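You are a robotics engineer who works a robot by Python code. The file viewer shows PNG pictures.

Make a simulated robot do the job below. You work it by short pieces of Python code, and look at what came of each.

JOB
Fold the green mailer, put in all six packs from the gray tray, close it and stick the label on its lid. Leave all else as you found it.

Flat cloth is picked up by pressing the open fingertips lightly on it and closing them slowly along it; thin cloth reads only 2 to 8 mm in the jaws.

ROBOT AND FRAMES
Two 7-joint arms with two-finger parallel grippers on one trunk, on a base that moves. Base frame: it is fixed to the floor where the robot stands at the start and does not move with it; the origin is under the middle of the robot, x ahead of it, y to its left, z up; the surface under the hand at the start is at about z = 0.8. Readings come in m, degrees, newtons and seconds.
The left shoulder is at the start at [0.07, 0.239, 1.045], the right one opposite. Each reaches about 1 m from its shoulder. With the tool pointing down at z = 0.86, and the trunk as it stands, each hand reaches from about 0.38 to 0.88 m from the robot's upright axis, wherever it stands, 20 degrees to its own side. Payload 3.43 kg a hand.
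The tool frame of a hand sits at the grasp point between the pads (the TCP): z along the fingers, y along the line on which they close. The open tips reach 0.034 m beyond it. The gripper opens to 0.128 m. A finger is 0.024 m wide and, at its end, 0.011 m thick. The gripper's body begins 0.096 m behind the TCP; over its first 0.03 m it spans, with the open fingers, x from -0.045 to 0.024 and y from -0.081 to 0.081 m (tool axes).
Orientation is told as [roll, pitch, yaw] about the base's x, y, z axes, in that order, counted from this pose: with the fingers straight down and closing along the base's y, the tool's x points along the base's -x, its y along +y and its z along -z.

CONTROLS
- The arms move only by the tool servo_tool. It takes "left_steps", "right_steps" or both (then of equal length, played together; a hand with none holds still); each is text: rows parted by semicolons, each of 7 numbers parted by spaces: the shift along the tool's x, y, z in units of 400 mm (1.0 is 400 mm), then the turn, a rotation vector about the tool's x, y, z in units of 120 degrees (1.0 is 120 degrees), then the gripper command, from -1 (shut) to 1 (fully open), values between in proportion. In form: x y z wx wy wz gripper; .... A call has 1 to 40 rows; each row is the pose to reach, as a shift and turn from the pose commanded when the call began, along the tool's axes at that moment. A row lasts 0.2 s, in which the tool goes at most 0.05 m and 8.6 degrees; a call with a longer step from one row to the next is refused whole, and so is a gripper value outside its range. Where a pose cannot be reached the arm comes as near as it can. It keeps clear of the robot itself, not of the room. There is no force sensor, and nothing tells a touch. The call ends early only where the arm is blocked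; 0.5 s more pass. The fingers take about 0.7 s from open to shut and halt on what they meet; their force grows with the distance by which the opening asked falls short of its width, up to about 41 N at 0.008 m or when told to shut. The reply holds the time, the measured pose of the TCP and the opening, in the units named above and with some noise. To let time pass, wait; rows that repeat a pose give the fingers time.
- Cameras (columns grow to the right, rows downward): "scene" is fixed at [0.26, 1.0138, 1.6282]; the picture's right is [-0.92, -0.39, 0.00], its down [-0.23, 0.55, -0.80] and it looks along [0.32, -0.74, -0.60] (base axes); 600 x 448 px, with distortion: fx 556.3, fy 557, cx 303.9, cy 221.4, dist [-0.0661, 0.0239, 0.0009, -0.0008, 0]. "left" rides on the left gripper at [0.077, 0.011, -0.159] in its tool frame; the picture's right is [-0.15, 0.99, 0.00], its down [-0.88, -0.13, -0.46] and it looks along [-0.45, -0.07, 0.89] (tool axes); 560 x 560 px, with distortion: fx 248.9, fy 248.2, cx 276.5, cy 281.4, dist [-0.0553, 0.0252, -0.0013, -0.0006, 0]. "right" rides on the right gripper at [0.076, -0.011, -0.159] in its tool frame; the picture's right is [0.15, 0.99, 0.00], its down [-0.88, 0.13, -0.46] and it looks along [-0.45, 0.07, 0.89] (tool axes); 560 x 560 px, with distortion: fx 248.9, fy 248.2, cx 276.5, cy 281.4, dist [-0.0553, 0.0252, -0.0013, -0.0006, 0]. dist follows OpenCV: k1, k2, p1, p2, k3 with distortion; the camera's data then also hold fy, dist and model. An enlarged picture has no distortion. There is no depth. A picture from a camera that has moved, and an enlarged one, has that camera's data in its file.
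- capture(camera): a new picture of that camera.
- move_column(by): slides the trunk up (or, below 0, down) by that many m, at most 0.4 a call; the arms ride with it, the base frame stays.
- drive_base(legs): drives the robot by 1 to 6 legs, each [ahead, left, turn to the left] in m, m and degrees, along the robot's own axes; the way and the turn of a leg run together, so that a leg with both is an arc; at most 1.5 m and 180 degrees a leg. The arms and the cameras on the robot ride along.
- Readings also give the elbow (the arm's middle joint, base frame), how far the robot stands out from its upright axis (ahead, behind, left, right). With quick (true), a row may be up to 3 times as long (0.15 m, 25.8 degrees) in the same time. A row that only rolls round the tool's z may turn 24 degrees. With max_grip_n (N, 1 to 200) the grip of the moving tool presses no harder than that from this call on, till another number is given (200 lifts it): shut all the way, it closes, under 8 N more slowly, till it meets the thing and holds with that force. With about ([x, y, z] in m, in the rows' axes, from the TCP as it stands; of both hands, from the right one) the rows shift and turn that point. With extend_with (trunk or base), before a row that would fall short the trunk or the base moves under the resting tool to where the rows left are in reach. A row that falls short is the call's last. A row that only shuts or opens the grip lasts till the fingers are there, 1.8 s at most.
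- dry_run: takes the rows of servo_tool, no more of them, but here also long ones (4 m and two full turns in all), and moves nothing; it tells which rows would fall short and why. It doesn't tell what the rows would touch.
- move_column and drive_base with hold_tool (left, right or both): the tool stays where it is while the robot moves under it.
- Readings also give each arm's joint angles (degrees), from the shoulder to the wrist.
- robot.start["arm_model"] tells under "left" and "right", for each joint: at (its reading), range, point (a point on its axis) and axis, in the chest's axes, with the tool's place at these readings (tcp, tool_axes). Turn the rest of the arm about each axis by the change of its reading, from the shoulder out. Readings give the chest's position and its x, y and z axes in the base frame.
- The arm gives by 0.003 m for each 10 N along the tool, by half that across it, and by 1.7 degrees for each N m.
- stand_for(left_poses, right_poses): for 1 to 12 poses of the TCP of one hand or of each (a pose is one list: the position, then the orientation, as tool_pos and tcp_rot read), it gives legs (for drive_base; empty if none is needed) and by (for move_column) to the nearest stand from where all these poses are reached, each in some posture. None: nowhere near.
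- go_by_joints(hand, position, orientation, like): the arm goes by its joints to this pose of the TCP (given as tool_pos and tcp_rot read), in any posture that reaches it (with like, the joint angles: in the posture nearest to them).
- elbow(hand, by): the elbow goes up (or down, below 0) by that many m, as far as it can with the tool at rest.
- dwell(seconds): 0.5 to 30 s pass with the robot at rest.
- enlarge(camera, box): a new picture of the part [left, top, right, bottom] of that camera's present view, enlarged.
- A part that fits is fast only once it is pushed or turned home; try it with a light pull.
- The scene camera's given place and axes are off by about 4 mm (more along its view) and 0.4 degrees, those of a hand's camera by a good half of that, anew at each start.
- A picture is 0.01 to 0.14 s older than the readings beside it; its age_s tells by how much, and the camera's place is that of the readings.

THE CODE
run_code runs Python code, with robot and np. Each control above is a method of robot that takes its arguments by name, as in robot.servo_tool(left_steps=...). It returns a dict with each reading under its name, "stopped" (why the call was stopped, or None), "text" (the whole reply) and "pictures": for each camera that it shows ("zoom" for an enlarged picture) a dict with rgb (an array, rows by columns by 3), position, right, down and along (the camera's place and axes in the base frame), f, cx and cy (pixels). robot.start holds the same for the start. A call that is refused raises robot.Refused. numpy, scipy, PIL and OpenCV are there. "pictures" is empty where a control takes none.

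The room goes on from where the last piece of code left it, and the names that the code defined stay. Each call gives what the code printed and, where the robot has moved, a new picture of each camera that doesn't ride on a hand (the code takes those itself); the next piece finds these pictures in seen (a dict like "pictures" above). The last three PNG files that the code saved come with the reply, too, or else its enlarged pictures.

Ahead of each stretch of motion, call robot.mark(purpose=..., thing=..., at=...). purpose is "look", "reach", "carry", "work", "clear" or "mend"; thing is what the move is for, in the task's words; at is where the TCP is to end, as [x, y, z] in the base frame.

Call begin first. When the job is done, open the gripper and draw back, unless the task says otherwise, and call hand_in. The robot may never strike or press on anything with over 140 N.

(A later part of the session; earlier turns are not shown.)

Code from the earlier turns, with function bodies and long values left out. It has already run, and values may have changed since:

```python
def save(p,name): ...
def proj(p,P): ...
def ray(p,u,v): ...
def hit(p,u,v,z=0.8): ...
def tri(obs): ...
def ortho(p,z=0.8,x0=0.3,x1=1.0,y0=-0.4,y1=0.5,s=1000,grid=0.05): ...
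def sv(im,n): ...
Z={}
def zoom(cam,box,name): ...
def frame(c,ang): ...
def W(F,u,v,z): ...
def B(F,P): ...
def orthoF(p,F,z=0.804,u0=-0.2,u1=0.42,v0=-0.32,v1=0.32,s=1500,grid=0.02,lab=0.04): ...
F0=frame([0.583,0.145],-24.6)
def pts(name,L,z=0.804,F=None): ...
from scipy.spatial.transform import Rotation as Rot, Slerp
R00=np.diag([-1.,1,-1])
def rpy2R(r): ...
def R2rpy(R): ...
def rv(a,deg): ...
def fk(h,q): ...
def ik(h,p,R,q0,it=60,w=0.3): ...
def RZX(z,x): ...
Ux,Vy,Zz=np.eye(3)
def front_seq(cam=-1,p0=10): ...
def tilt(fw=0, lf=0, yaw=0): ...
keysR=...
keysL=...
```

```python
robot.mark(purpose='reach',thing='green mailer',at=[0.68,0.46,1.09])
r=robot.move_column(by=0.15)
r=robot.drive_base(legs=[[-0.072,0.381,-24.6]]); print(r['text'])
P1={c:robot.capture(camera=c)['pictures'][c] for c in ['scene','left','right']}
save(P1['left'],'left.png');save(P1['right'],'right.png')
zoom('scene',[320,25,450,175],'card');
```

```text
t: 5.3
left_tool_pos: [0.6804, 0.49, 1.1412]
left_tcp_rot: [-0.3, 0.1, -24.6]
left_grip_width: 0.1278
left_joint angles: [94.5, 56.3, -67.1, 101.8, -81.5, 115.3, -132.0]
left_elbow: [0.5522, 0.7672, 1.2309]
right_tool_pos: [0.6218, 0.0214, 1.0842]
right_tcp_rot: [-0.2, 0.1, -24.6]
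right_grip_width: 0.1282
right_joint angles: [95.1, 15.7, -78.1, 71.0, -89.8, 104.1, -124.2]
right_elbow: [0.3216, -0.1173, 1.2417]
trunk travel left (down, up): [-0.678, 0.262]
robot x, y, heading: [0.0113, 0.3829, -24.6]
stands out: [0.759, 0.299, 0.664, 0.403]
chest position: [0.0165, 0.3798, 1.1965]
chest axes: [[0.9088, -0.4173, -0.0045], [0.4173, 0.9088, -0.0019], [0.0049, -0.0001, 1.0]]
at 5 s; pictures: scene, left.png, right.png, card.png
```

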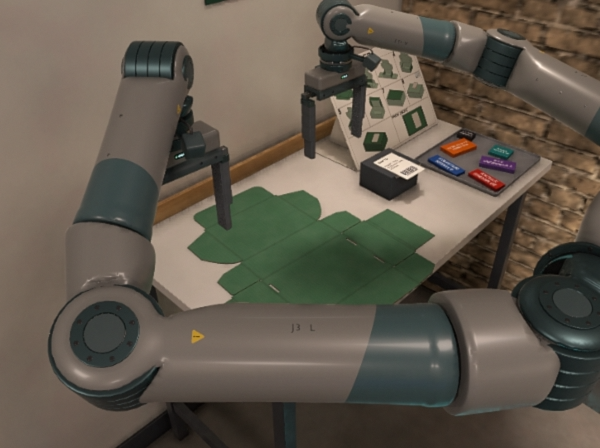

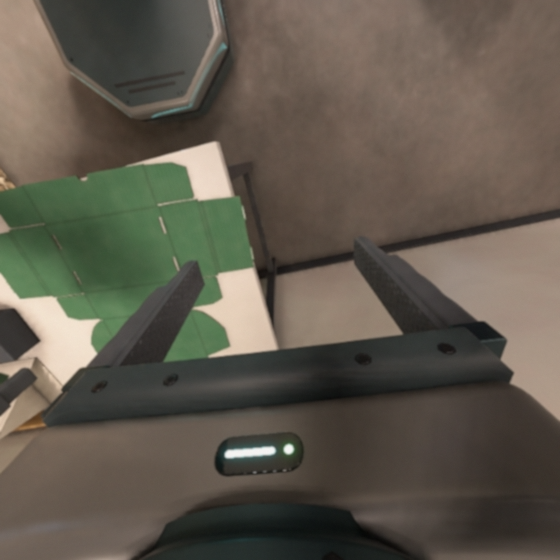

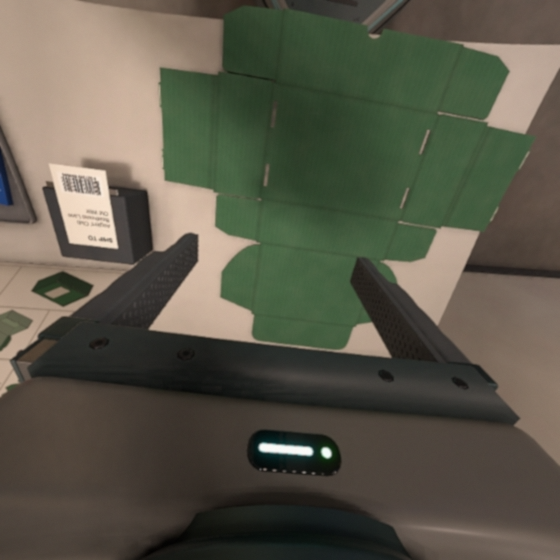

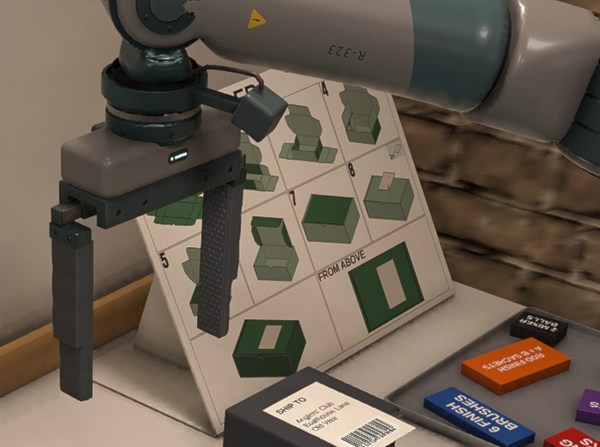

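```python
zoom('scene',[360,40,435,100],'card1');
sv(orthoF(P1['right'],F0,u0=-0.2,u1=0.42,v0=-0.48,v1=0.32,s=1300),'a.png')
zoom('right',[20,140,170,290],'lab1');
```

```text
at 5 s; pictures: card1.png, a.png, lab1.png
```

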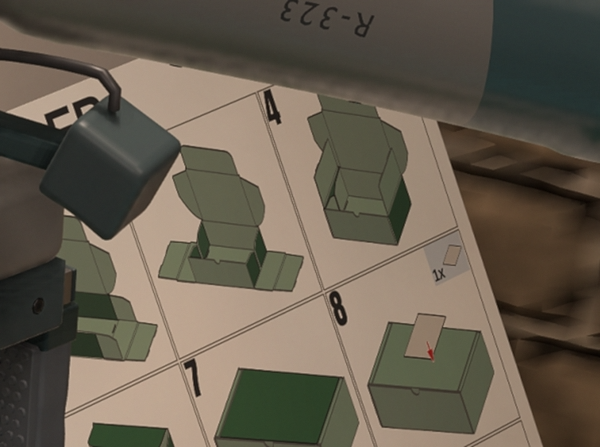

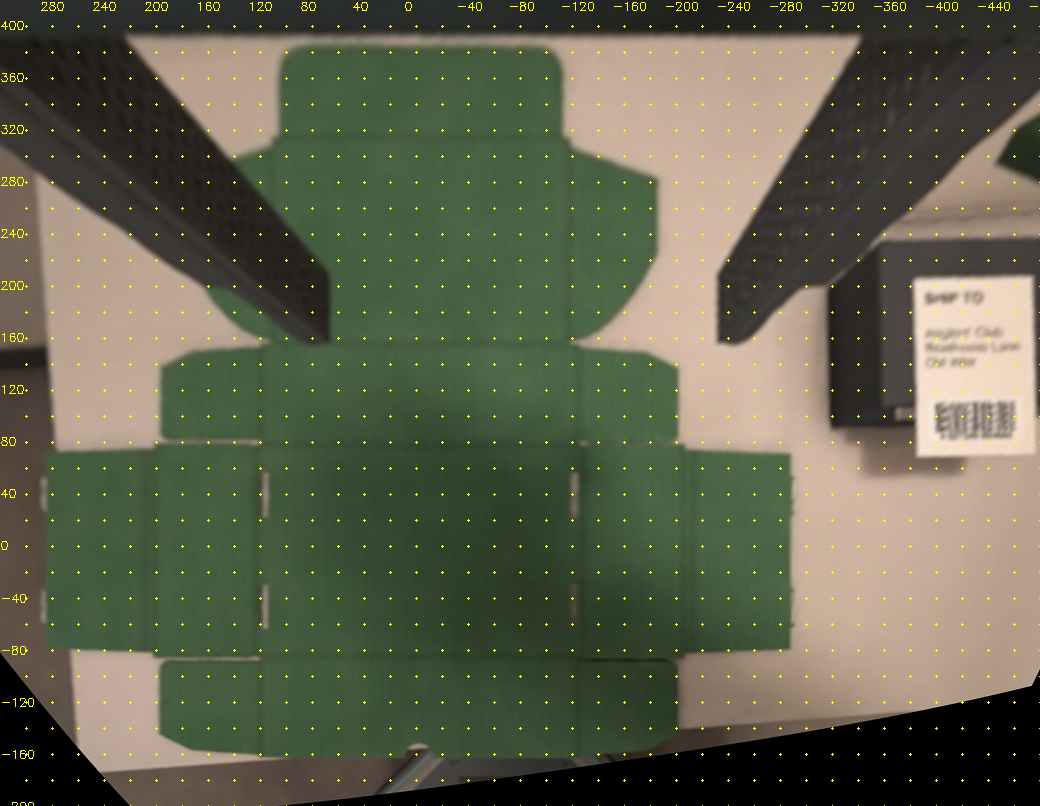

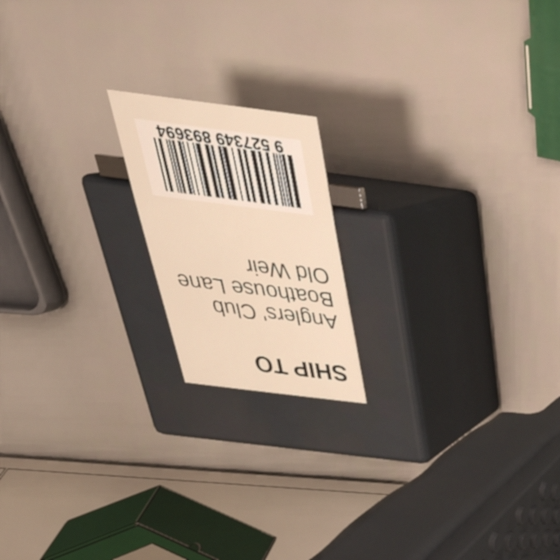

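```python
zoom('right',[150,0,350,200],'R2'); zoom('right',[350,30,550,250],'R3'); zoom('left',[40,130,270,330],'L3');
```

```text
at 5 s; pictures: R2.png, R3.png, L3.png
```

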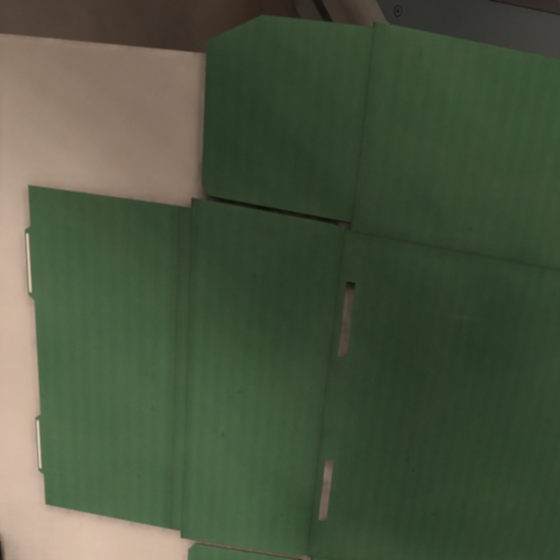

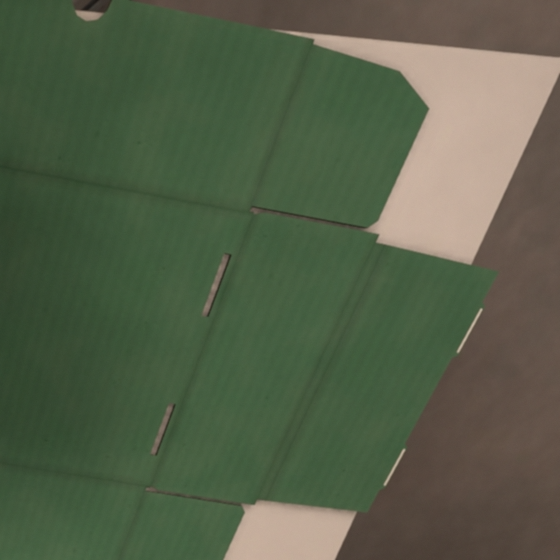

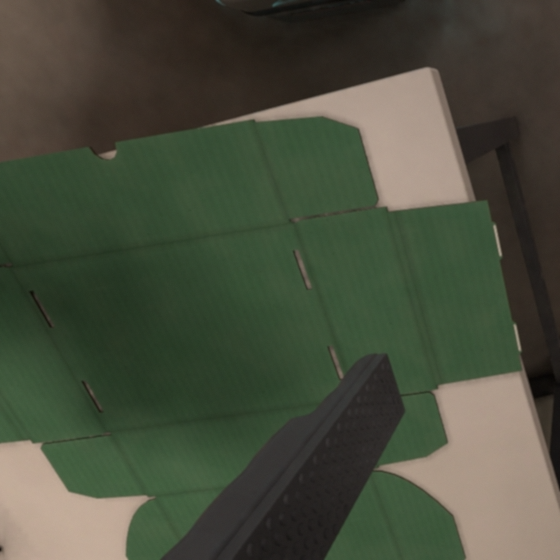

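```python
zoom('left',[140,240,240,340],'f4'); zoom('left',[335,220,435,320],'f5'); zoom('scene',[180,170,445,310],'S5');
```

```text
at 5 s; pictures: f4.png, f5.png, S5.png
```

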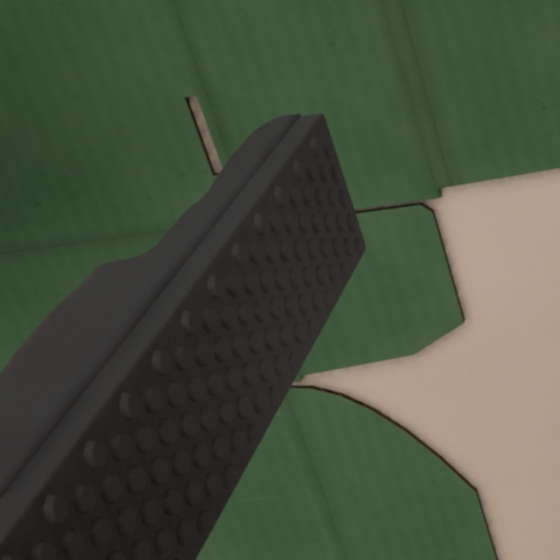

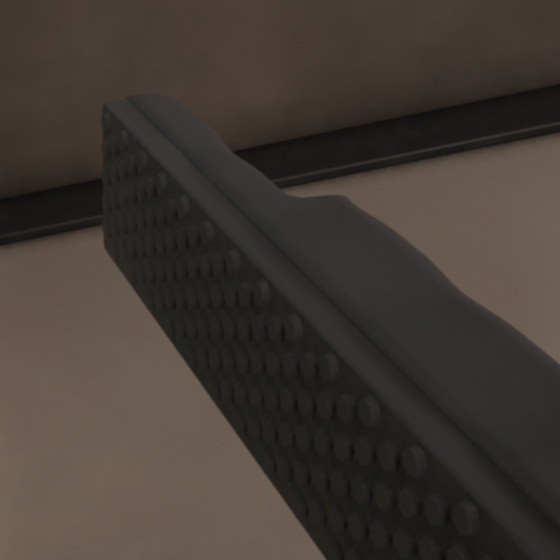

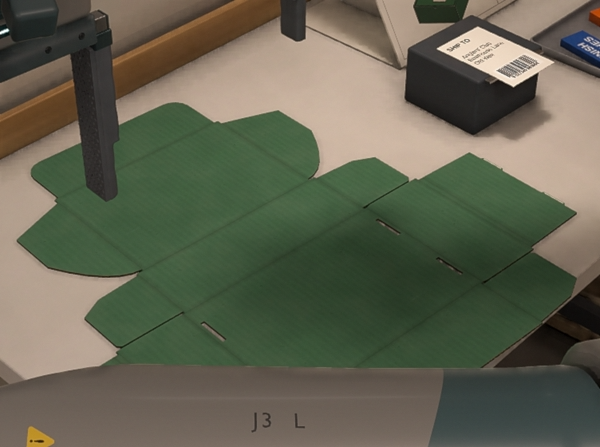

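```python
from scipy.optimize import least_squares
LAST=r
par0=dict(ear1=(153,175),ear2=(140,199),inner=(76,285),sidetop=(82.5,204),ftop=(158,122),sa=(59,119),sb=(27,119))
OBS=[]
def ob(z,cam,L):
    for n,su,sv_,u,v in L: OBS.append((z,cam,n,su,sv_,u,v))
ob('R2','right',[('ear1',-1,-1,263,14),('ear2',-1,-1,207,42),('ftop',-1,-1,373,23),('sidetop',-1,-1,192,198),('inner',-1,-1,29,185),('inner',1,-1,46,504),('sidetop',1,-1,181,538),('sa',-1,-1,351,282),('sb',-1,-1,342,356),('sb',1,-1,329,460),('sa',1,-1,323,520)])
ob('R3','right',[('ftop',-1,1,314,39),('ear1',-1,1,399,71),('ear2',-1,1,429,108),('sidetop',-1,1,379,234),('inner',-1,1,497,271),('inner',1,1,368,512),('sidetop',1,1,255,504),('sa',-1,1,227,254),('sb',-1,1,205,316),('sb',1,1,172,404),('sa',1,1,153,455)])
ob('L3','left',[('ftop',-1,1,254,120),('ear1',-1,1,322,116),('ear2',-1,1,359,128),('sidetop',-1,1,387,207),('inner',-1,1,487,200),('inner',1,1,521,371),('ear2',1,1,447,444),('sa',-1,1,295,250),('sb',-1,1,309,289),('sb',1,1,331,347),('sa',-1,-1,32,291),('sb',-1,-1,50,326),('sb',1,-1,84,381),('sa',1,-1,100,412),('ear1',1,-1,96,498),('ear2',1,-1,68,490)])
ob('L1','left',[('ftop',-1,1,223,87),('ear1',-1,1,335,134),('ear2',-1,1,379,178),('sidetop',-1,1,355,297),('inner',-1,1,502,351),('sa',-1,1,178,294),('sb',-1,1,168,353),('sa',1,1,146,488)])
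ob('L2','left',[('ftop',-1,-1,55,32),('sa',-1,-1,104,286),('sb',-1,-1,114,355),('sb',1,-1,130,456),('sa',1,-1,138,511)])
ob('R1','right',[('sb',1,-1,262,166),('sa',1,-1,216,233),('sb',-1,-1,347,49),('ear2',1,-1,10,284),('ear1',1,-1,35,329),('sidetop',1,-1,62,169),('sb',1,1,526,422),('sa',1,1,481,462)])
ob('S2','scene',[('inner',1,-1,289,61),('inner',-1,-1,500,180),('sidetop',-1,-1,415,253),('sidetop',1,-1,183,112),('ear2',-1,-1,500,309),('ear1',-1,-1,489,346)])
ob('S1','scene',[('inner',1,1,114,267),('inner',-1,1,271,417),('sidetop',1,1,220,196),('sidetop',-1,1,392,348),('ear2',1,1,171,145),('ear1',1,1,192,117),('ear2',-1,1,470,404)])
FING=[('f1','right',robot.start,1,-1,385,84),('f1','right',robot.start,-1,-1,385,234),('f2','right',robot.start,1,1,123,98),('f2','right',robot.start,-1,1,81,231),
('f4','left',r,1,-1,323,115),('f4','left',r,-1,-1,365,247),('f5','left',r,1,1,104,104),('f5','left',r,-1,1,105,248)]
def corr(p,c):
    M=np.column_stack([p['right'],p['down'],p['along']]); q=dict(p)
    q['position']=p['position']+M@c[:3]; M2=M@Rot.from_rotvec(c[3:]).as_matrix()
    q['right'],q['down'],q['along']=M2.T; return q
keys=list(par0)
def unpack(x): return dict(left=x[0:6],right=x[6:12],scene=x[12:18]),frame(x[18:20],x[20]),x[21],{k:x[22+2*i:24+2*i] for i,k in enumerate(keys)},x[36],x[37]
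def res(x):
    C,F,z,par,hw,dy=unpack(x);o=[]
    for zn,cam,n,su,sv_,u,v in OBS:
        o+=list((proj(corr(Z[zn],C[cam]),W(F,su*par[n][0]/1e3,sv_*par[n][1]/1e3,z))[0]-[u,v])/1.2)
    for zn,cam,rr,sx,sy,u,v in FING:
        P=np.array(rr[cam+'_tool_pos'])+rpy2R(rr[cam+'_tcp_rot'])@np.array([sx*hw,sy*(0.064+dy),0.034])
        o+=list((proj(corr(Z[zn],C[cam]),P)[0]-[u,v])/3)
    for c,s in [('left',.6),('right',.6),('scene',1)]: o+=list(C[c][:3]/(0.004*s))+list(C[c][3:]/np.radians(0.4*s))
    o+=[dy/0.0005]
    return np.array(o)
x0=np.r_[np.zeros(18),0.583,0.145,-24.6,0.804,np.array([par0[k] for k in keys]).ravel(),0.012,0]
s=least_squares(res,x0,x_scale='jac'); CAL,F1,zb,par,hw,dy=unpack(s.x)
print(np.sqrt(np.mean(s.fun**2)),np.abs(s.fun).max())
for c in CAL: print(c,CAL[c][:3]*1e3,np.degrees(CAL[c][3:]))
print(F1,zb,par,hw,dy); cov=np.linalg.inv(s.jac.T@s.jac); print(np.sqrt(np.diag(cov))[18:22])
print(s.fun[2*len(OBS):2*len(OBS)+16]*3)
```

```text
0.74104518887709 2.585005629082673
left [ 0.2264 -0.821  -2.0326] [0.0648 0.1471 0.2254]
right [-0.1449  0.3798  1.8223] [0.138  0.0004 0.2068]
scene [-3.9284 -0.2987  0.8873] [ 0.1372 -0.1782  0.0631]
{'c': array([0.5804, 0.1456, 0.    ]), 'u': array([ 0.9077, -0.4197,  0.    ]), 'v': array([0.4197, 0.9077, 0.    ]), 'ang': np.float64(-24.816680605191312)} 0.8034996345196902 {'ear1': array([153.6982, 174.648 ]), 'ear2': array([141.1744, 199.5009]), 'inner': array([ 75.5662, 285.6967]), 'sidetop': array([ 82.6165, 204.2797]), 'ftop': array([158.5669, 122.9109]), 'sa': array([ 59.6207, 119.0457]), 'sb': array([ 26.6132, 119.136 ])} 0.01161434476299279 0.0010757779043207233
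[0.0004 0.0003 0.0678 0.001 ]
[-3.4925  0.8764 -3.7482 -0.3853  0.0306 -1.7235 -0.336   0.8181  4.3565  1.0059  4.3457  1.7089 -2.5502  1.6245 -2.2849  0.0817]
at 5 s; pictures: none, as the robot has not moved
```

```python
F=F1; ZB=0.8035; ZT=0.801
HN=('left','right')
def cap(c): return corr(robot.capture(camera=c)['pictures'][c],CAL[c])
def zoomc(cam,box,name):
    p=zoom(cam,box,name); Z[name]=corr(p,CAL[cam]); return Z[name]
def RF(F): return np.column_stack([F['u'],F['v'],[0,0,1.]])
def g_of(w): return float(np.clip(2*w/0.128-1,-1,1))
CMD={}
def sync(r,hs=HN):
    for h in hs: CMD[h]=(np.array(r[h+'_tool_pos']),rpy2R(r[h+'_tcp_rot']),CMD[h][2] if h in CMD else 0.128)
sync(LAST)
def TP(u,v,z,R,w,off=(0,0,34),Fr=None):
    """pose with the tool point off (mm, tool axes) at box-frame u,v and z over the table (mm); w opening in mm"""
    Fr=Fr or F; Rw=RF(Fr)@R
    return (W(Fr,u/1e3,v/1e3,ZT+z/1e3)-Rw@np.array(off)/1e3,Rw,w/1e3)
def lerp(a,b,s):
    return (a[0]+(b[0]-a[0])*s,a[1]@Rot.from_rotvec(Rot.from_matrix(a[1].T@b[1]).as_rotvec()*s).as_matrix(),a[2]+(b[2]-a[2])*s)
def dist(a,b): return np.linalg.norm(a[0]-b[0]),np.degrees(Rot.from_matrix(a[1].T@b[1]).magnitude())
def dense(start,wps,rnd=0.0):
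    K=[start]+list(wps);D=[K[0]]
    for i in range(1,len(K)):
        if i<len(K)-1 and rnd>0:
            l0=max(dist(K[i-1],K[i])[0],1e-6);l1=max(dist(K[i],K[i+1])[0],1e-6)
            a=lerp(K[i],K[i-1],min(.5,rnd/l0));b=lerp(K[i],K[i+1],min(.5,rnd/l1));s0=D[-1]
            D+=[lerp(s0,a,s) for s in np.linspace(0,1,9)[1:]]
            D+=[lerp(lerp(a,K[i],s),lerp(K[i],b,s),s) for s in np.linspace(0,1,11)[1:]]
        else:
            s0=D[-1];D+=[lerp(s0,K[i],s) for s in np.linspace(0,1,9)[1:]]
    return D
def cost(D,v,w): return np.r_[0,np.cumsum([max(dist(a,b)[0]/v,dist(a,b)[1]/w,abs(a[2]-b[2])/0.035,1e-9) for a,b in zip(D,D[1:])])]
def sample(D,c,n,ease):
    t=np.arange(1,n+1)/n
    if ease:
        k=min(0.5,2.0/n); t=np.where(t>1-k,1-(1-t)**2/(2*k)/(1-k/2),t/(1-k/2))
    out=[]
    for s in t*c[-1]:
        i=min(max(np.searchsorted(c,s)-1,0),len(D)-2); out.append(lerp(D[i],D[i+1],min(1,(s-c[i])/(c[i+1]-c[i]))))
    return out
def plan(left=None,right=None,v=0.045,w=8,rnd=0.0,ease=True,start=None):
    Ds={h:dense((start or CMD)[h],x,rnd) for h,x in zip(HN,(left,right)) if x}
    cs={h:cost(D,v,w) for h,D in Ds.items()}
    n=max(1,int(np.ceil(max(c[-1] for c in cs.values())+(1 if ease else 0))))
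    return {h:sample(Ds[h],cs[h],n,ease) for h in Ds}
def cat(*Ps):
    hs=set().union(*Ps);cur={h:CMD[h] for h in hs};out={h:[] for h in hs}
    for P in Ps:
        n=len(next(iter(P.values())))
        for h in hs: out[h]+=P.get(h,[cur[h]]*n);cur[h]=out[h][-1]
    return out
def seq(*specs):
    cur=dict(CMD);Ps=[]
    for s in specs:
        P=plan(start=cur,**s);Ps.append(P)
        for h in P: cur[h]=P[h][-1]
    return cat(*Ps)
def rows(h,Ls,base=None):
    p0,R0,_=base or CMD[h]
    return '; '.join(' '.join('%.5f'%x for x in np.r_[R0.T@(p-p0)/0.4,np.degrees(Rot.from_matrix(R0.T@R).as_rotvec())/120,g_of(w)]) for p,R,w in Ls)
def dry(P):
    n=len(next(iter(P.values())));idx=np.unique(np.round(np.linspace(0,n-1,min(n,40))).astype(int))
    print(n,'rows:',robot.dry_run(**{h+'_steps':rows(h,[P[h][i] for i in idx]) for h in P})['text'])
def state(r=None):
    r=r or LAST
    for h in HN:
        p=np.array(r[h+'_tool_pos']);R=rpy2R(r[h+'_tcp_rot']);t=B(F,p+R[:,2]*.034)-[0,0,ZT]
        print(h,'tip',np.round(t*1e3,1),'err',np.round(RF(F).T@(p-CMD[h][0])*1e3,1),np.round(np.degrees(RF(F).T@Rot.from_matrix(R@CMD[h][1].T).as_rotvec()),1),'w',round(r[h+'_grip_width']*1e3,1),np.round(r[h+'_joint angles']).astype(int))
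def run(P,purpose=None,thing=None,hand=None,**kw):
    global LAST
    if purpose: robot.mark(purpose=purpose,thing=thing,at=[round(float(x),4) for x in P[hand or list(P)[-1]][-1][0]])
    n=len(next(iter(P.values())));k=int(np.ceil(n/40));m=int(np.ceil(n/k))
    for i in range(0,n,m):
        r=robot.servo_tool(**{h+'_steps':rows(h,P[h][i:i+m]) for h in P},**kw);LAST=r
        for h in P: CMD[h]=P[h][i:i+m][-1]
        if r['stopped'] or 'short' in r['text']:
            print('STOPPED',r['stopped'],r['text']);state();raise RuntimeError('stopped')
    state();return r
for nm,uv in [('R2',(0,34)),('R2',(205,53)),('R3',(275,30)),('R3',(556,58)),('R3',(472,263)),('R3',(356,512))]:
    print(np.round(B(F,hit(corr(Z[nm],CAL['right']),*uv,ZT))*1e3,1))
RS=tilt(30,0); CU=(-12,0,34)
PA=plan(left=[TP(0,65,90,tilt(),80),TP(0,65,8,tilt(),80)],right=[TP(-175,-100,90,RS,0,CU),TP(-172,-100,-16,RS,0,CU)],rnd=0.08)
dry(PA)
```

```text
[-130.1 -296.1  801. ]
[-137.7 -200.7  801. ]
[-160.4  101.4  801. ]
[-171.9  257.4  801. ]
[-77.5 270.  801. ]
[ 77.6 280.5 801. ]
11 rows: right hand would fall short: row 8 (row 8: joint 4 at its end (1 is at the shoulder); short by 0.022 m and 2.0 degrees; another posture of the arm reaches the last pose; with extend_with the robot looks for a place from which the rows are in reach)
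at 5 s; pictures: scene
```

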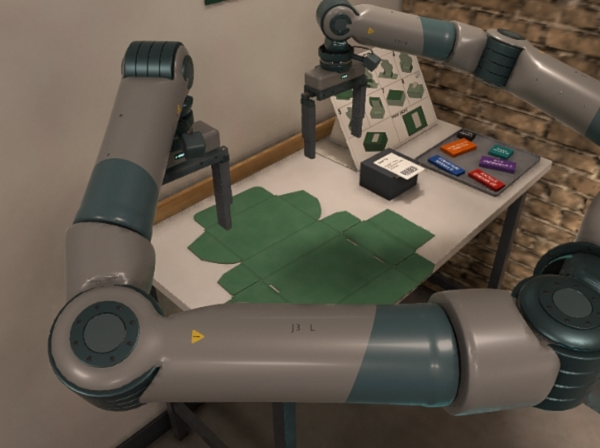

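```python
PA=plan(left=[TP(0,65,90,tilt(),80),TP(0,65,8,tilt(),80)],right=[TP(-110,-100,75,tilt(10),0,CU),TP(-178,-100,15,tilt(22),0,CU),TP(-170,-100,-17,RS,0,CU)],rnd=0.04)
dry(PA)
def fw_corner(th):
    t=np.radians(th)
    if th<=60:
        d=13+max(0,th-35)/25*5
        return (-81-77.5*np.cos(t)+d*.5,1.5+77.5*np.sin(t)-d*.866)
    rr=59.5-(th-60)/60*4
    return (-81-rr*np.cos(t)-1.5*np.sin(t),1.5+rr*np.sin(t)-1.5*np.cos(t))
def fwp(th): u,z=fw_corner(th); return TP(u,-100,z,tilt(30-max(0,th-60)/55*15),0,CU)
print([np.round(fw_corner(t)) for t in range(0,121,15)])
st={h:PA[h][-1] for h in PA}
PB=plan(right=[TP(-152,-100,-15,RS,0,CU)]+[fwp(t) for t in range(0,116,5)],v=0.018,start=st)
dry(cat(PA,PB))
```

```text
11 rows: every row is in reach
[array([-152.,  -10.]), array([-149.,   10.]), array([-142.,   29.]), array([-128.,   43.]), array([-111.,   53.]), array([-98.,  58.]), array([-82.,  59.]), array([-68.,  56.]), array([-55.,  50.])]
22 rows: every row is in reach
at 5 s; pictures: scene
```

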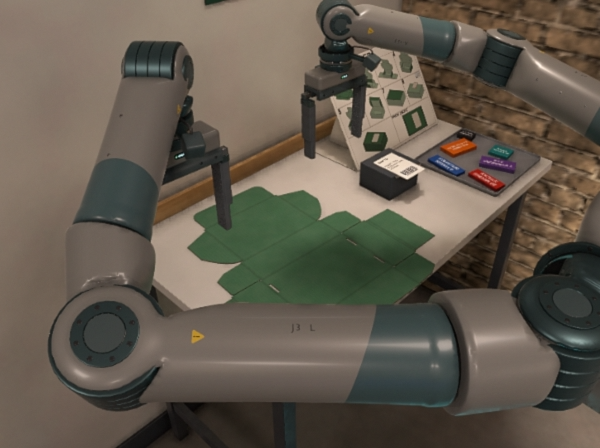

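```python
run(PA,'reach','front wall of the green mailer',hand='right')
def look(*cs):
    out={}
    for c in cs: out[c]=cap(c); save(out[c],c+'.png')
    return out
V=look('left','right')
sv(orthoF(V['left'],F,ZB,u0=-0.18,u1=0.18,v0=-0.22,v1=0.3,s=1800),'a.png')
```

```text
left tip [ 0.4 62.5  7.4] err [ 0.5 -2.5 -0.6] [-0.   0.1  0.2] w 80.0 [  80   25  -92   94 -100   84 -110]
right tip [-181.3 -100.3  -21.9] err [-1.  -0.2  1.1] [-0.1 -0.1 -0.1] w 0.2 [  72   22 -112  140 -148  102  -58]
at 9 s; pictures: scene, left.png, right.png, a.png
```

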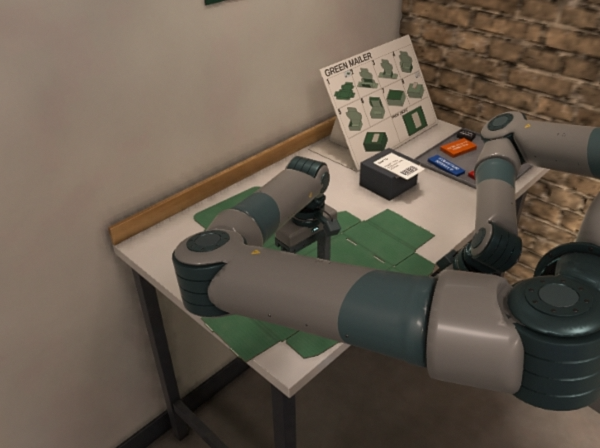

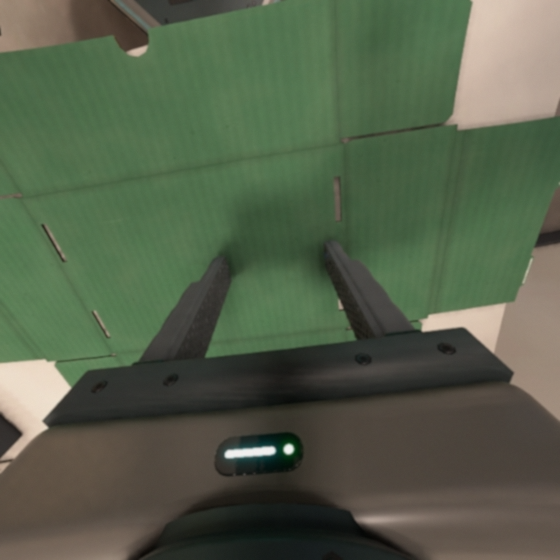

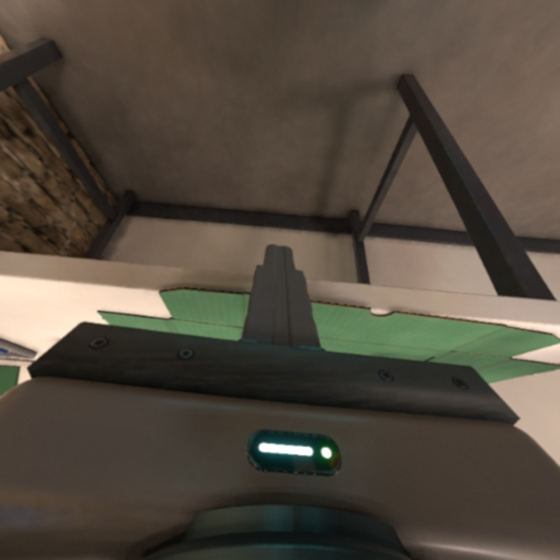

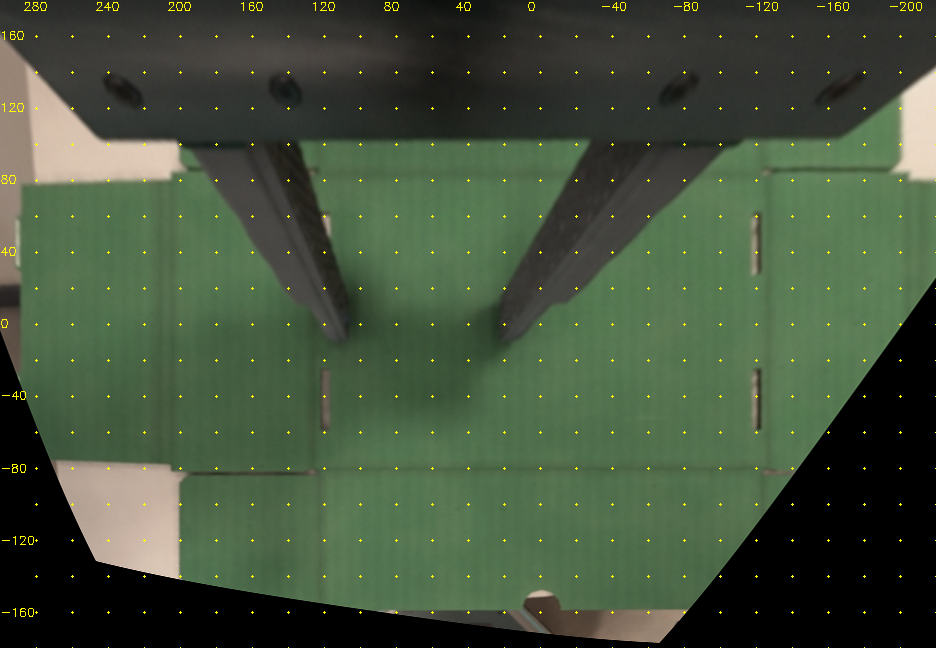

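```python
sync(LAST,['left'])
zoom('scene',[315,30,445,170],'card')
run(plan(left=[TP(0.4,62.5,0,tilt(),80)],v=0.006),'work','base of the green mailer')
V=look('left')
sv(orthoF(V['left'],F,ZB,u0=-0.18,u1=0.18,v0=-0.22,v1=0.3,s=1800),'a.png')
```

```text
left tip [-0.7 63.   1.4] err [-1.2  0.4  1.4] [ 0.2 -0.2 -0.3] w 79.9 [  79   25  -93   94 -101   84 -110]
right tip [-181.8 -100.   -21.7] err [-1.4  0.   1.3] [-0.1 -0.1 -0.1] w 0.2 [  72   22 -112  140 -148  102  -58]
at 10 s; pictures: scene, card.png, left.png, a.png
```

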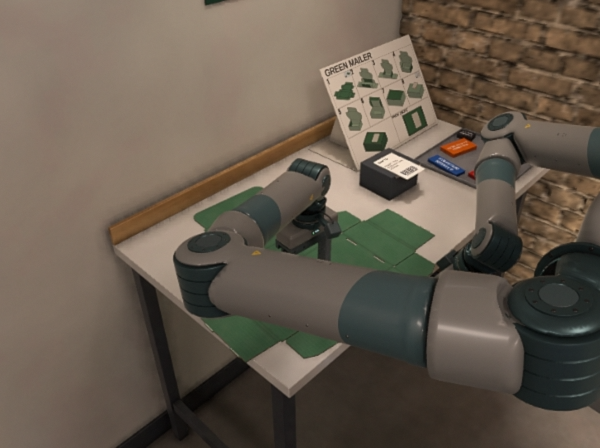

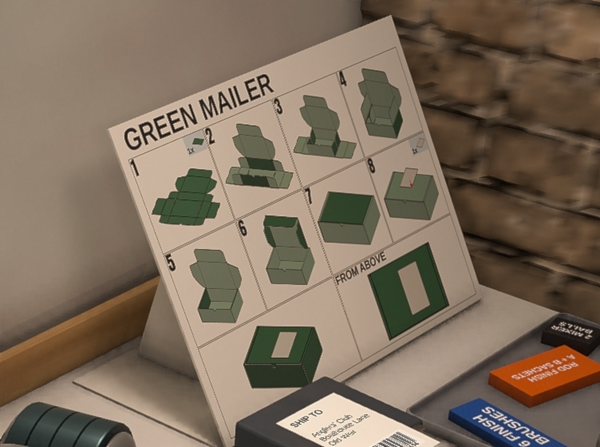

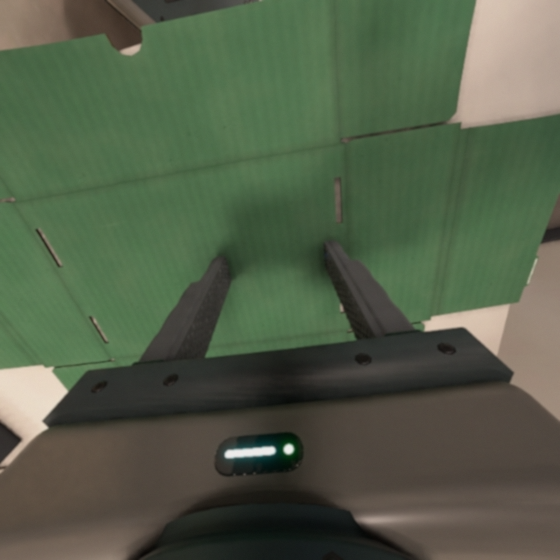

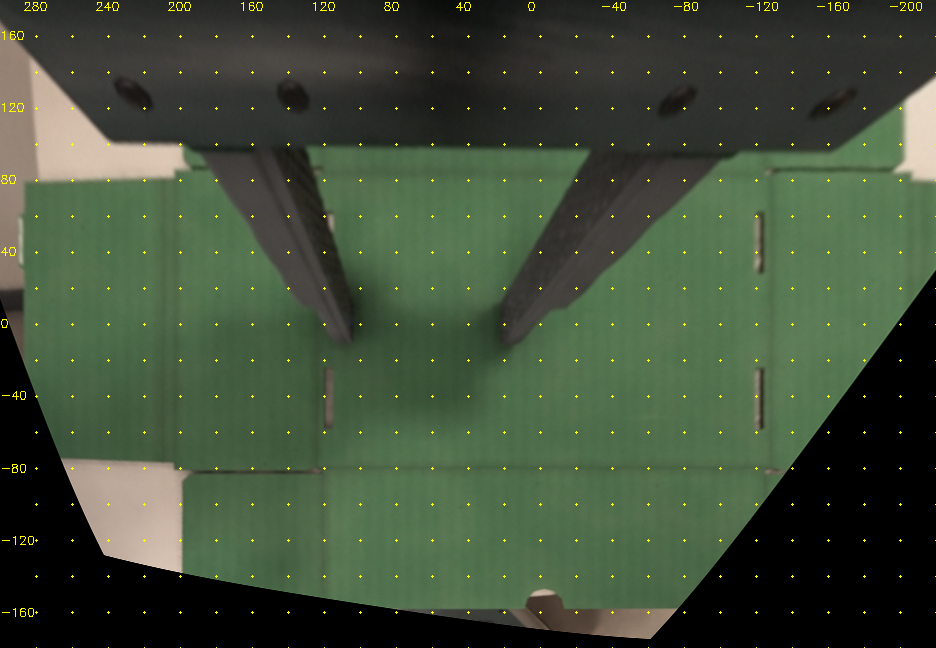

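```python
PB=seq(dict(left=[TP(0.4,62.5,-2,tilt(),80)],right=[TP(-152,-100,-15,RS,0,CU)],v=0.015),
       dict(right=[fwp(t) for t in range(0,116,5)],v=0.014))
run(PB,'work','front wall of the green mailer',hand='right')
V=look('left','right')
```

```text
left tip [ 0.4 62.8  1.7] err [-0.2  0.2  3.7] [ 0.1 -0.4 -0.1] w 80.0 [  79   25  -93   94 -101   83 -110]
right tip [ -72.2 -102.7   50. ] err [-1.9 -2.8  0.3] [ 0.2 -0.  -0.4] w 0.2 [  85   28  -98  122 -115   85  -84]
at 13 s; pictures: scene, left.png, right.png
```

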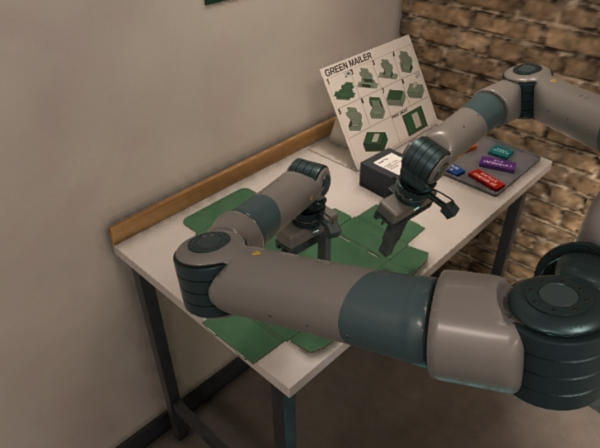

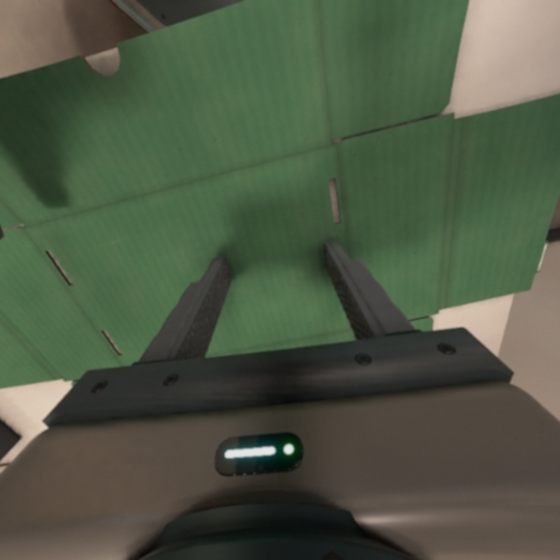

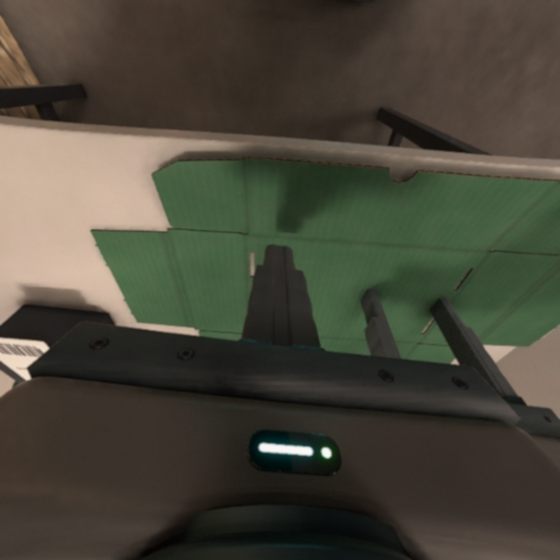

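```python
sv(orthoF(V['left'],F,ZB,u0=-0.18,u1=0.18,v0=-0.22,v1=0.3,s=1800),'a.png')
sv(orthoF(V['right'],F,ZB,u0=-0.2,u1=0.16,v0=-0.32,v1=0.2,s=1800),'b.png')
zoomc('right',[120,110,330,320],'R4');
```

```text
at 13 s; pictures: a.png, b.png, R4.png
```

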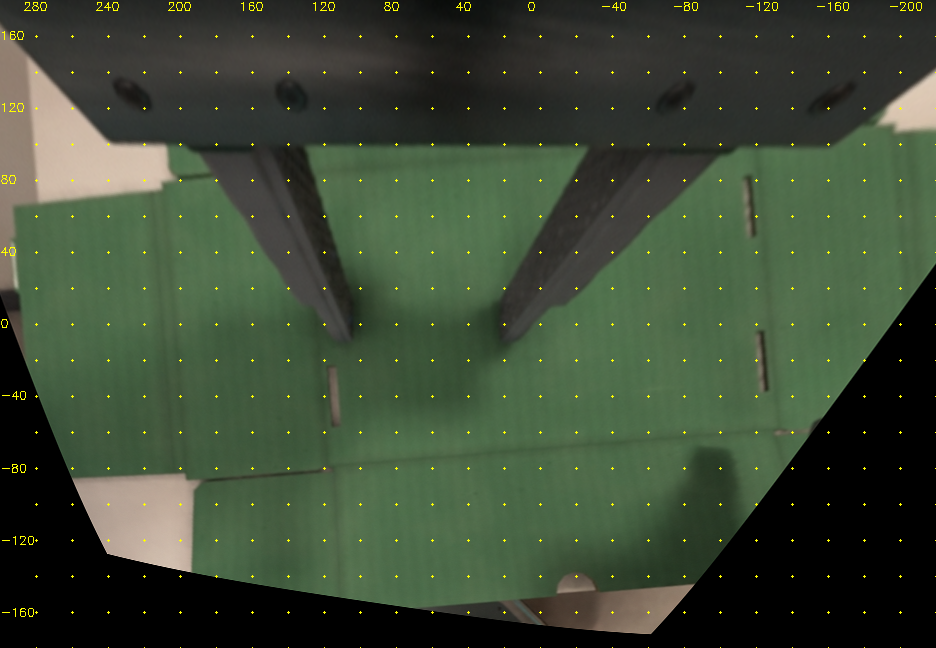

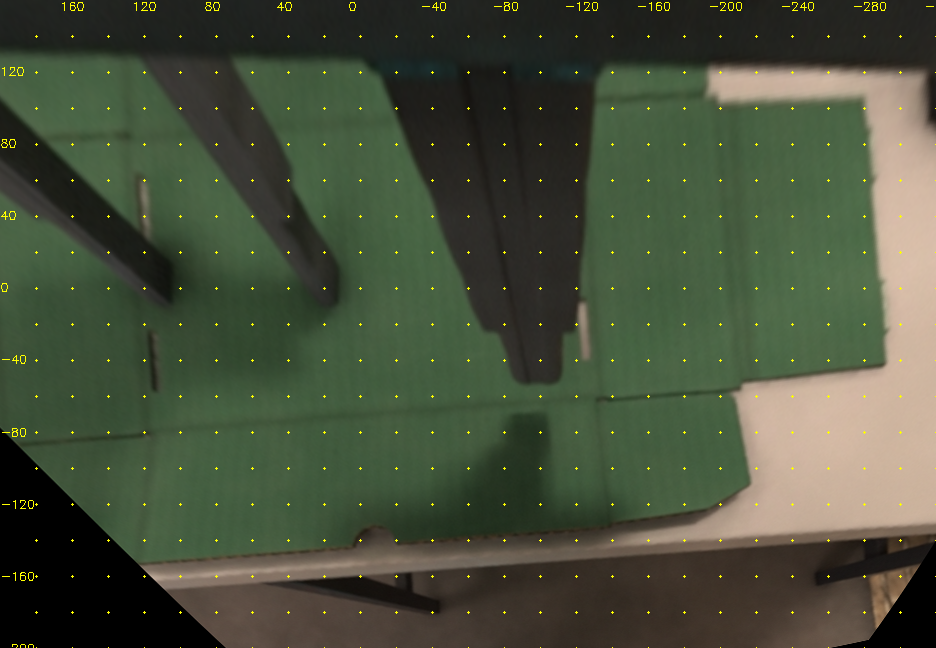

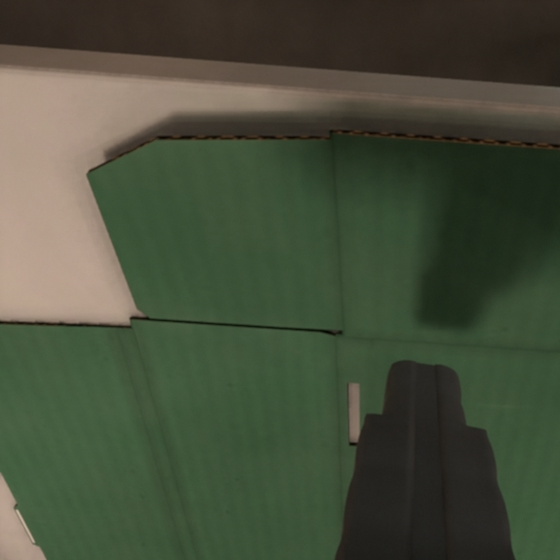

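```python
def cap(c,n=5):
    ps=[robot.capture(camera=c)['pictures'][c] for _ in range(n)]; p=dict(ps[-1])
    p['position']=np.mean([q['position'] for q in ps],0)
    M=Rot.from_matrix([np.column_stack([q['right'],q['down'],q['along']]) for q in ps]).mean().as_matrix()
    p['right'],p['down'],p['along']=M.T
    p['rgb']=np.mean([q['rgb'] for q in ps],0).astype('u1'); p['sd']=np.std([q['position'] for q in ps],0)
    return corr(p,CAL[c])
def meas(n=6):
    rs=[robot.capture(camera='scene') for _ in range(n)]
    if 'left_tool_pos' not in rs[0]: return None
    o=dict(rs[-1])
    for h in HN:
        o[h+'_tool_pos']=np.mean([x[h+'_tool_pos'] for x in rs],0)
        o[h+'_tcp_rot']=R2rpy(Rot.from_matrix([rpy2R(x[h+'_tcp_rot']) for x in rs]).mean().as_matrix())
    return o
m=meas(); print(m is not None and state(m)); print(cap('right')['sd'])
F2=dict(F); F2['c']=F['c']-0.012*F['u']
def pad(w,s): return (0,s*w/2,34)
RQ=lambda fw: tilt(fw,0,-90)
PA=plan(left=[TP(-16.7,63.2,-2,tilt(0,0,-4.95),80)],
        right=[TP(-150,-110,55,tilt(18,0,-55),45,pad(45,-1),F2),TP(-182,-110,10,tilt(25,0,-90),70,pad(70,-1),F2),TP(-168,-110,-14,RQ(30),70,pad(70,-1),F2)],rnd=0.03)
dry(PA)
```

```text
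False
[0. 0. 0.]
13 rows: every row is in reach
at 13 s; pictures: scene
```

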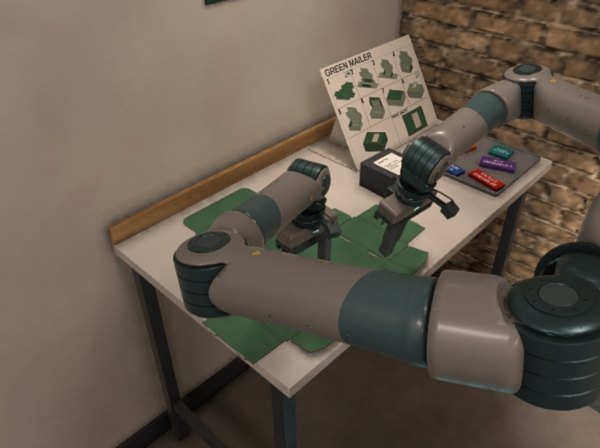

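```python
def cap(c): return corr(robot.capture(camera=c)['pictures'][c],CAL[c])
sync(LAST,['right'])
PA=plan(left=[TP(-16.7,63.2,-2,tilt(0,0,-4.95),80)],
        right=[TP(-150,-110,55,tilt(18,0,-55),45,pad(45,-1),F2),TP(-180,-110,10,tilt(25,0,-90),70,pad(70,-1),F2),TP(-164,-110,-14,RQ(30),70,pad(70,-1),F2)],rnd=0.03)
run(PA,'mend','front wall of the green mailer',hand='right')
V=look('right'); V['left']=cap('left')
sv(orthoF(V['left'],F2,ZB,u0=-0.18,u1=0.18,v0=-0.22,v1=0.3,s=1800),'a.png')
sv(orthoF(V['right'],F2,ZB,u0=-0.2,u1=0.16,v0=-0.32,v1=0.2,s=1800),'b.png')
```

```text
left tip [-16.6  62.4   2.4] err [-0.1 -0.9  4.4] [ 0.1 -0.4  0.1] w 80.0 [  79   26  -93   98 -101   83 -112]
right tip [-145.9 -109.7    3. ] err [-0.2  0.3 -0.5] [ 0.  -0.   0.1] w 69.9 [  70   27 -102  139 -145  102   21]
at 16 s; pictures: scene, right.png, a.png, b.png
```

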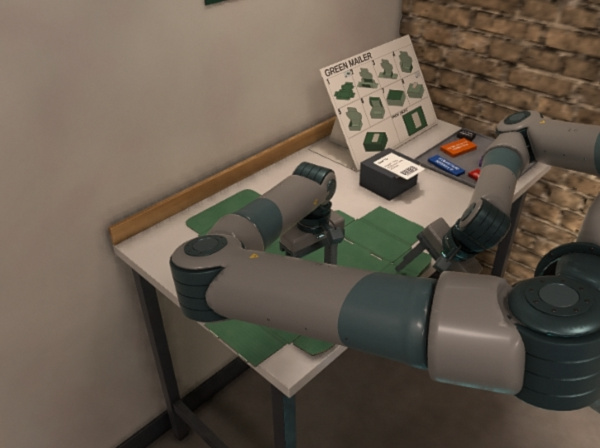

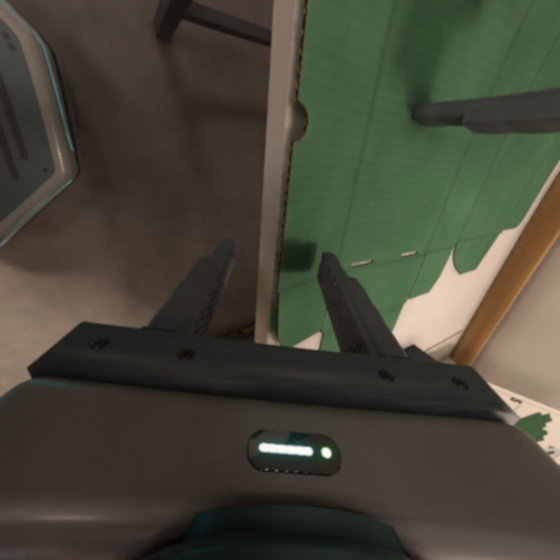

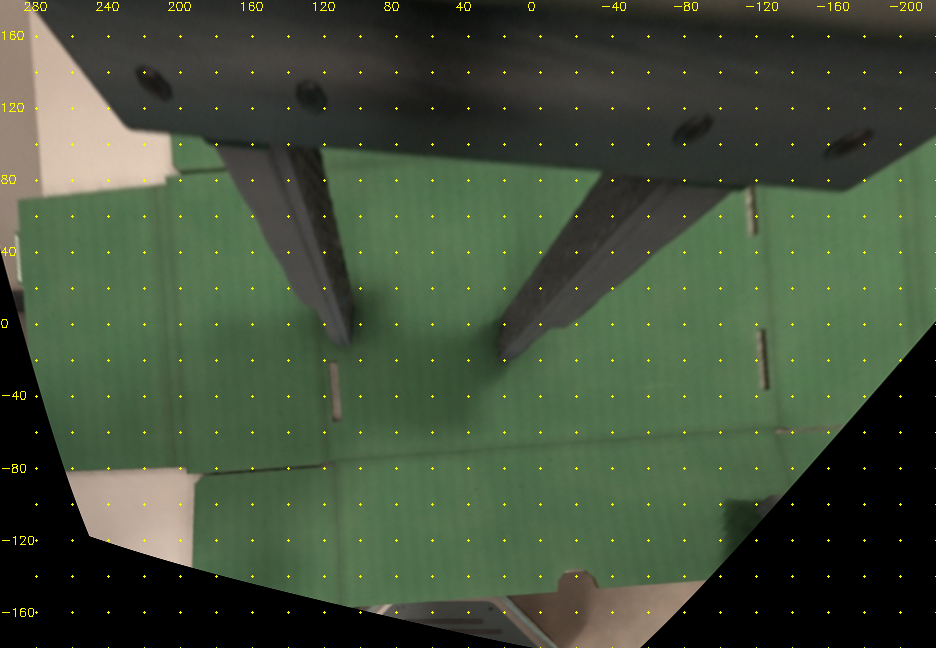

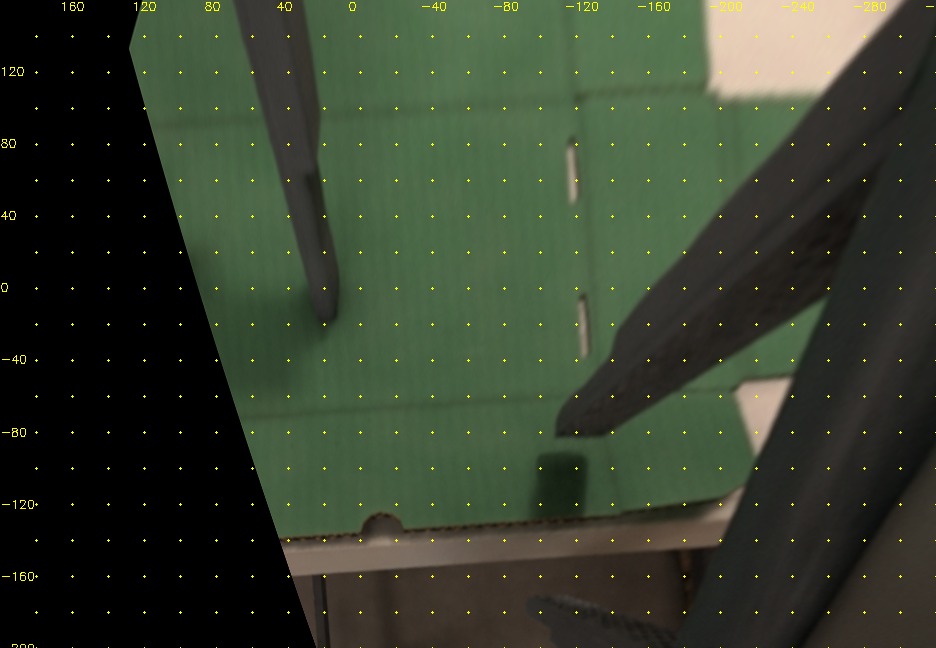

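```python
def subframe(Fr,du,dv,da): return frame(W(Fr,du/1e3,dv/1e3,0)[:2],Fr['ang']+da)
def with_z(pose,dz,w=None): return (pose[0]+[0,0,dz/1e3],pose[1],pose[2] if w is None else w/1e3)
F=subframe(F2,14,-1.6,4.1)
def fw2(th,D,w,fw=35,v=-105):
    t=np.radians(th);a=np.radians(fw)
    return TP(-81-77.5*np.cos(t)+D*np.sin(a),v,0.5+77.5*np.sin(t)-D*np.cos(a),RQ(fw),w,pad(w,-1))
PB=seq(dict(left=[with_z(CMD['left'],-3.5)],right=[TP(-163,-105,3,RQ(35),70,pad(70,-1)),fw2(10,10.5,70)],v=0.012),
       dict(right=[fw2(t,np.interp(t,[10,42,55],[10.5,12,27]),np.interp(t,[10,25,55],[70,70,24])) for t in range(15,56,5)],v=0.012))
dry(PB)
```

```text
10 rows: every row is in reach
at 16 s; pictures: scene
```

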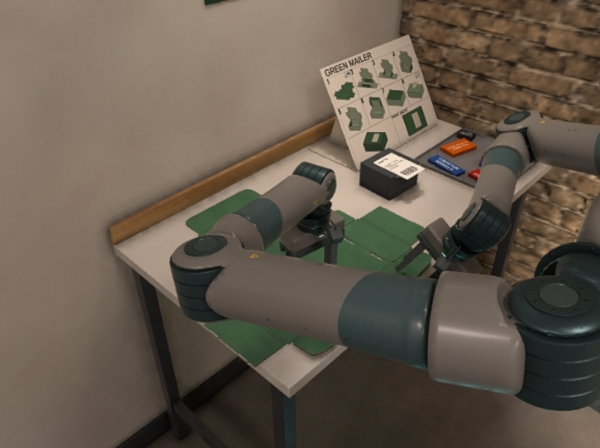

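```python
PB=seq(dict(left=[with_z(CMD['left'],-3.5)],right=[TP(-165,-105,4,RQ(35),44,pad(44,-1)),fw2(10,10.5,44)],v=0.012),
       dict(right=[fw2(t,np.interp(t,[10,42,55],[10.5,12,27]),44) for t in range(15,56,5)],v=0.010))
run(PB,'work','front wall of the green mailer',hand='right')
V=look('left','right')
sv(orthoF(V['left'],F,ZB,u0=-0.18,u1=0.18,v0=-0.22,v1=0.3,s=1800),'a.png')
```

```text
left tip [-13.6  64.9   2.4] err [ 0.2 -1.   7.9] [ 0.  -0.4  0.3] w 80.0 [  79   26  -93   97 -101   83 -112]
right tip [ -94.1 -103.2   55.5] err [-2.   1.7  1.2] [-0.   0.4  0.4] w 44.5 [  78   30 -100  136 -143   95   12]
at 19 s; pictures: scene, left.png, right.png, a.png
```

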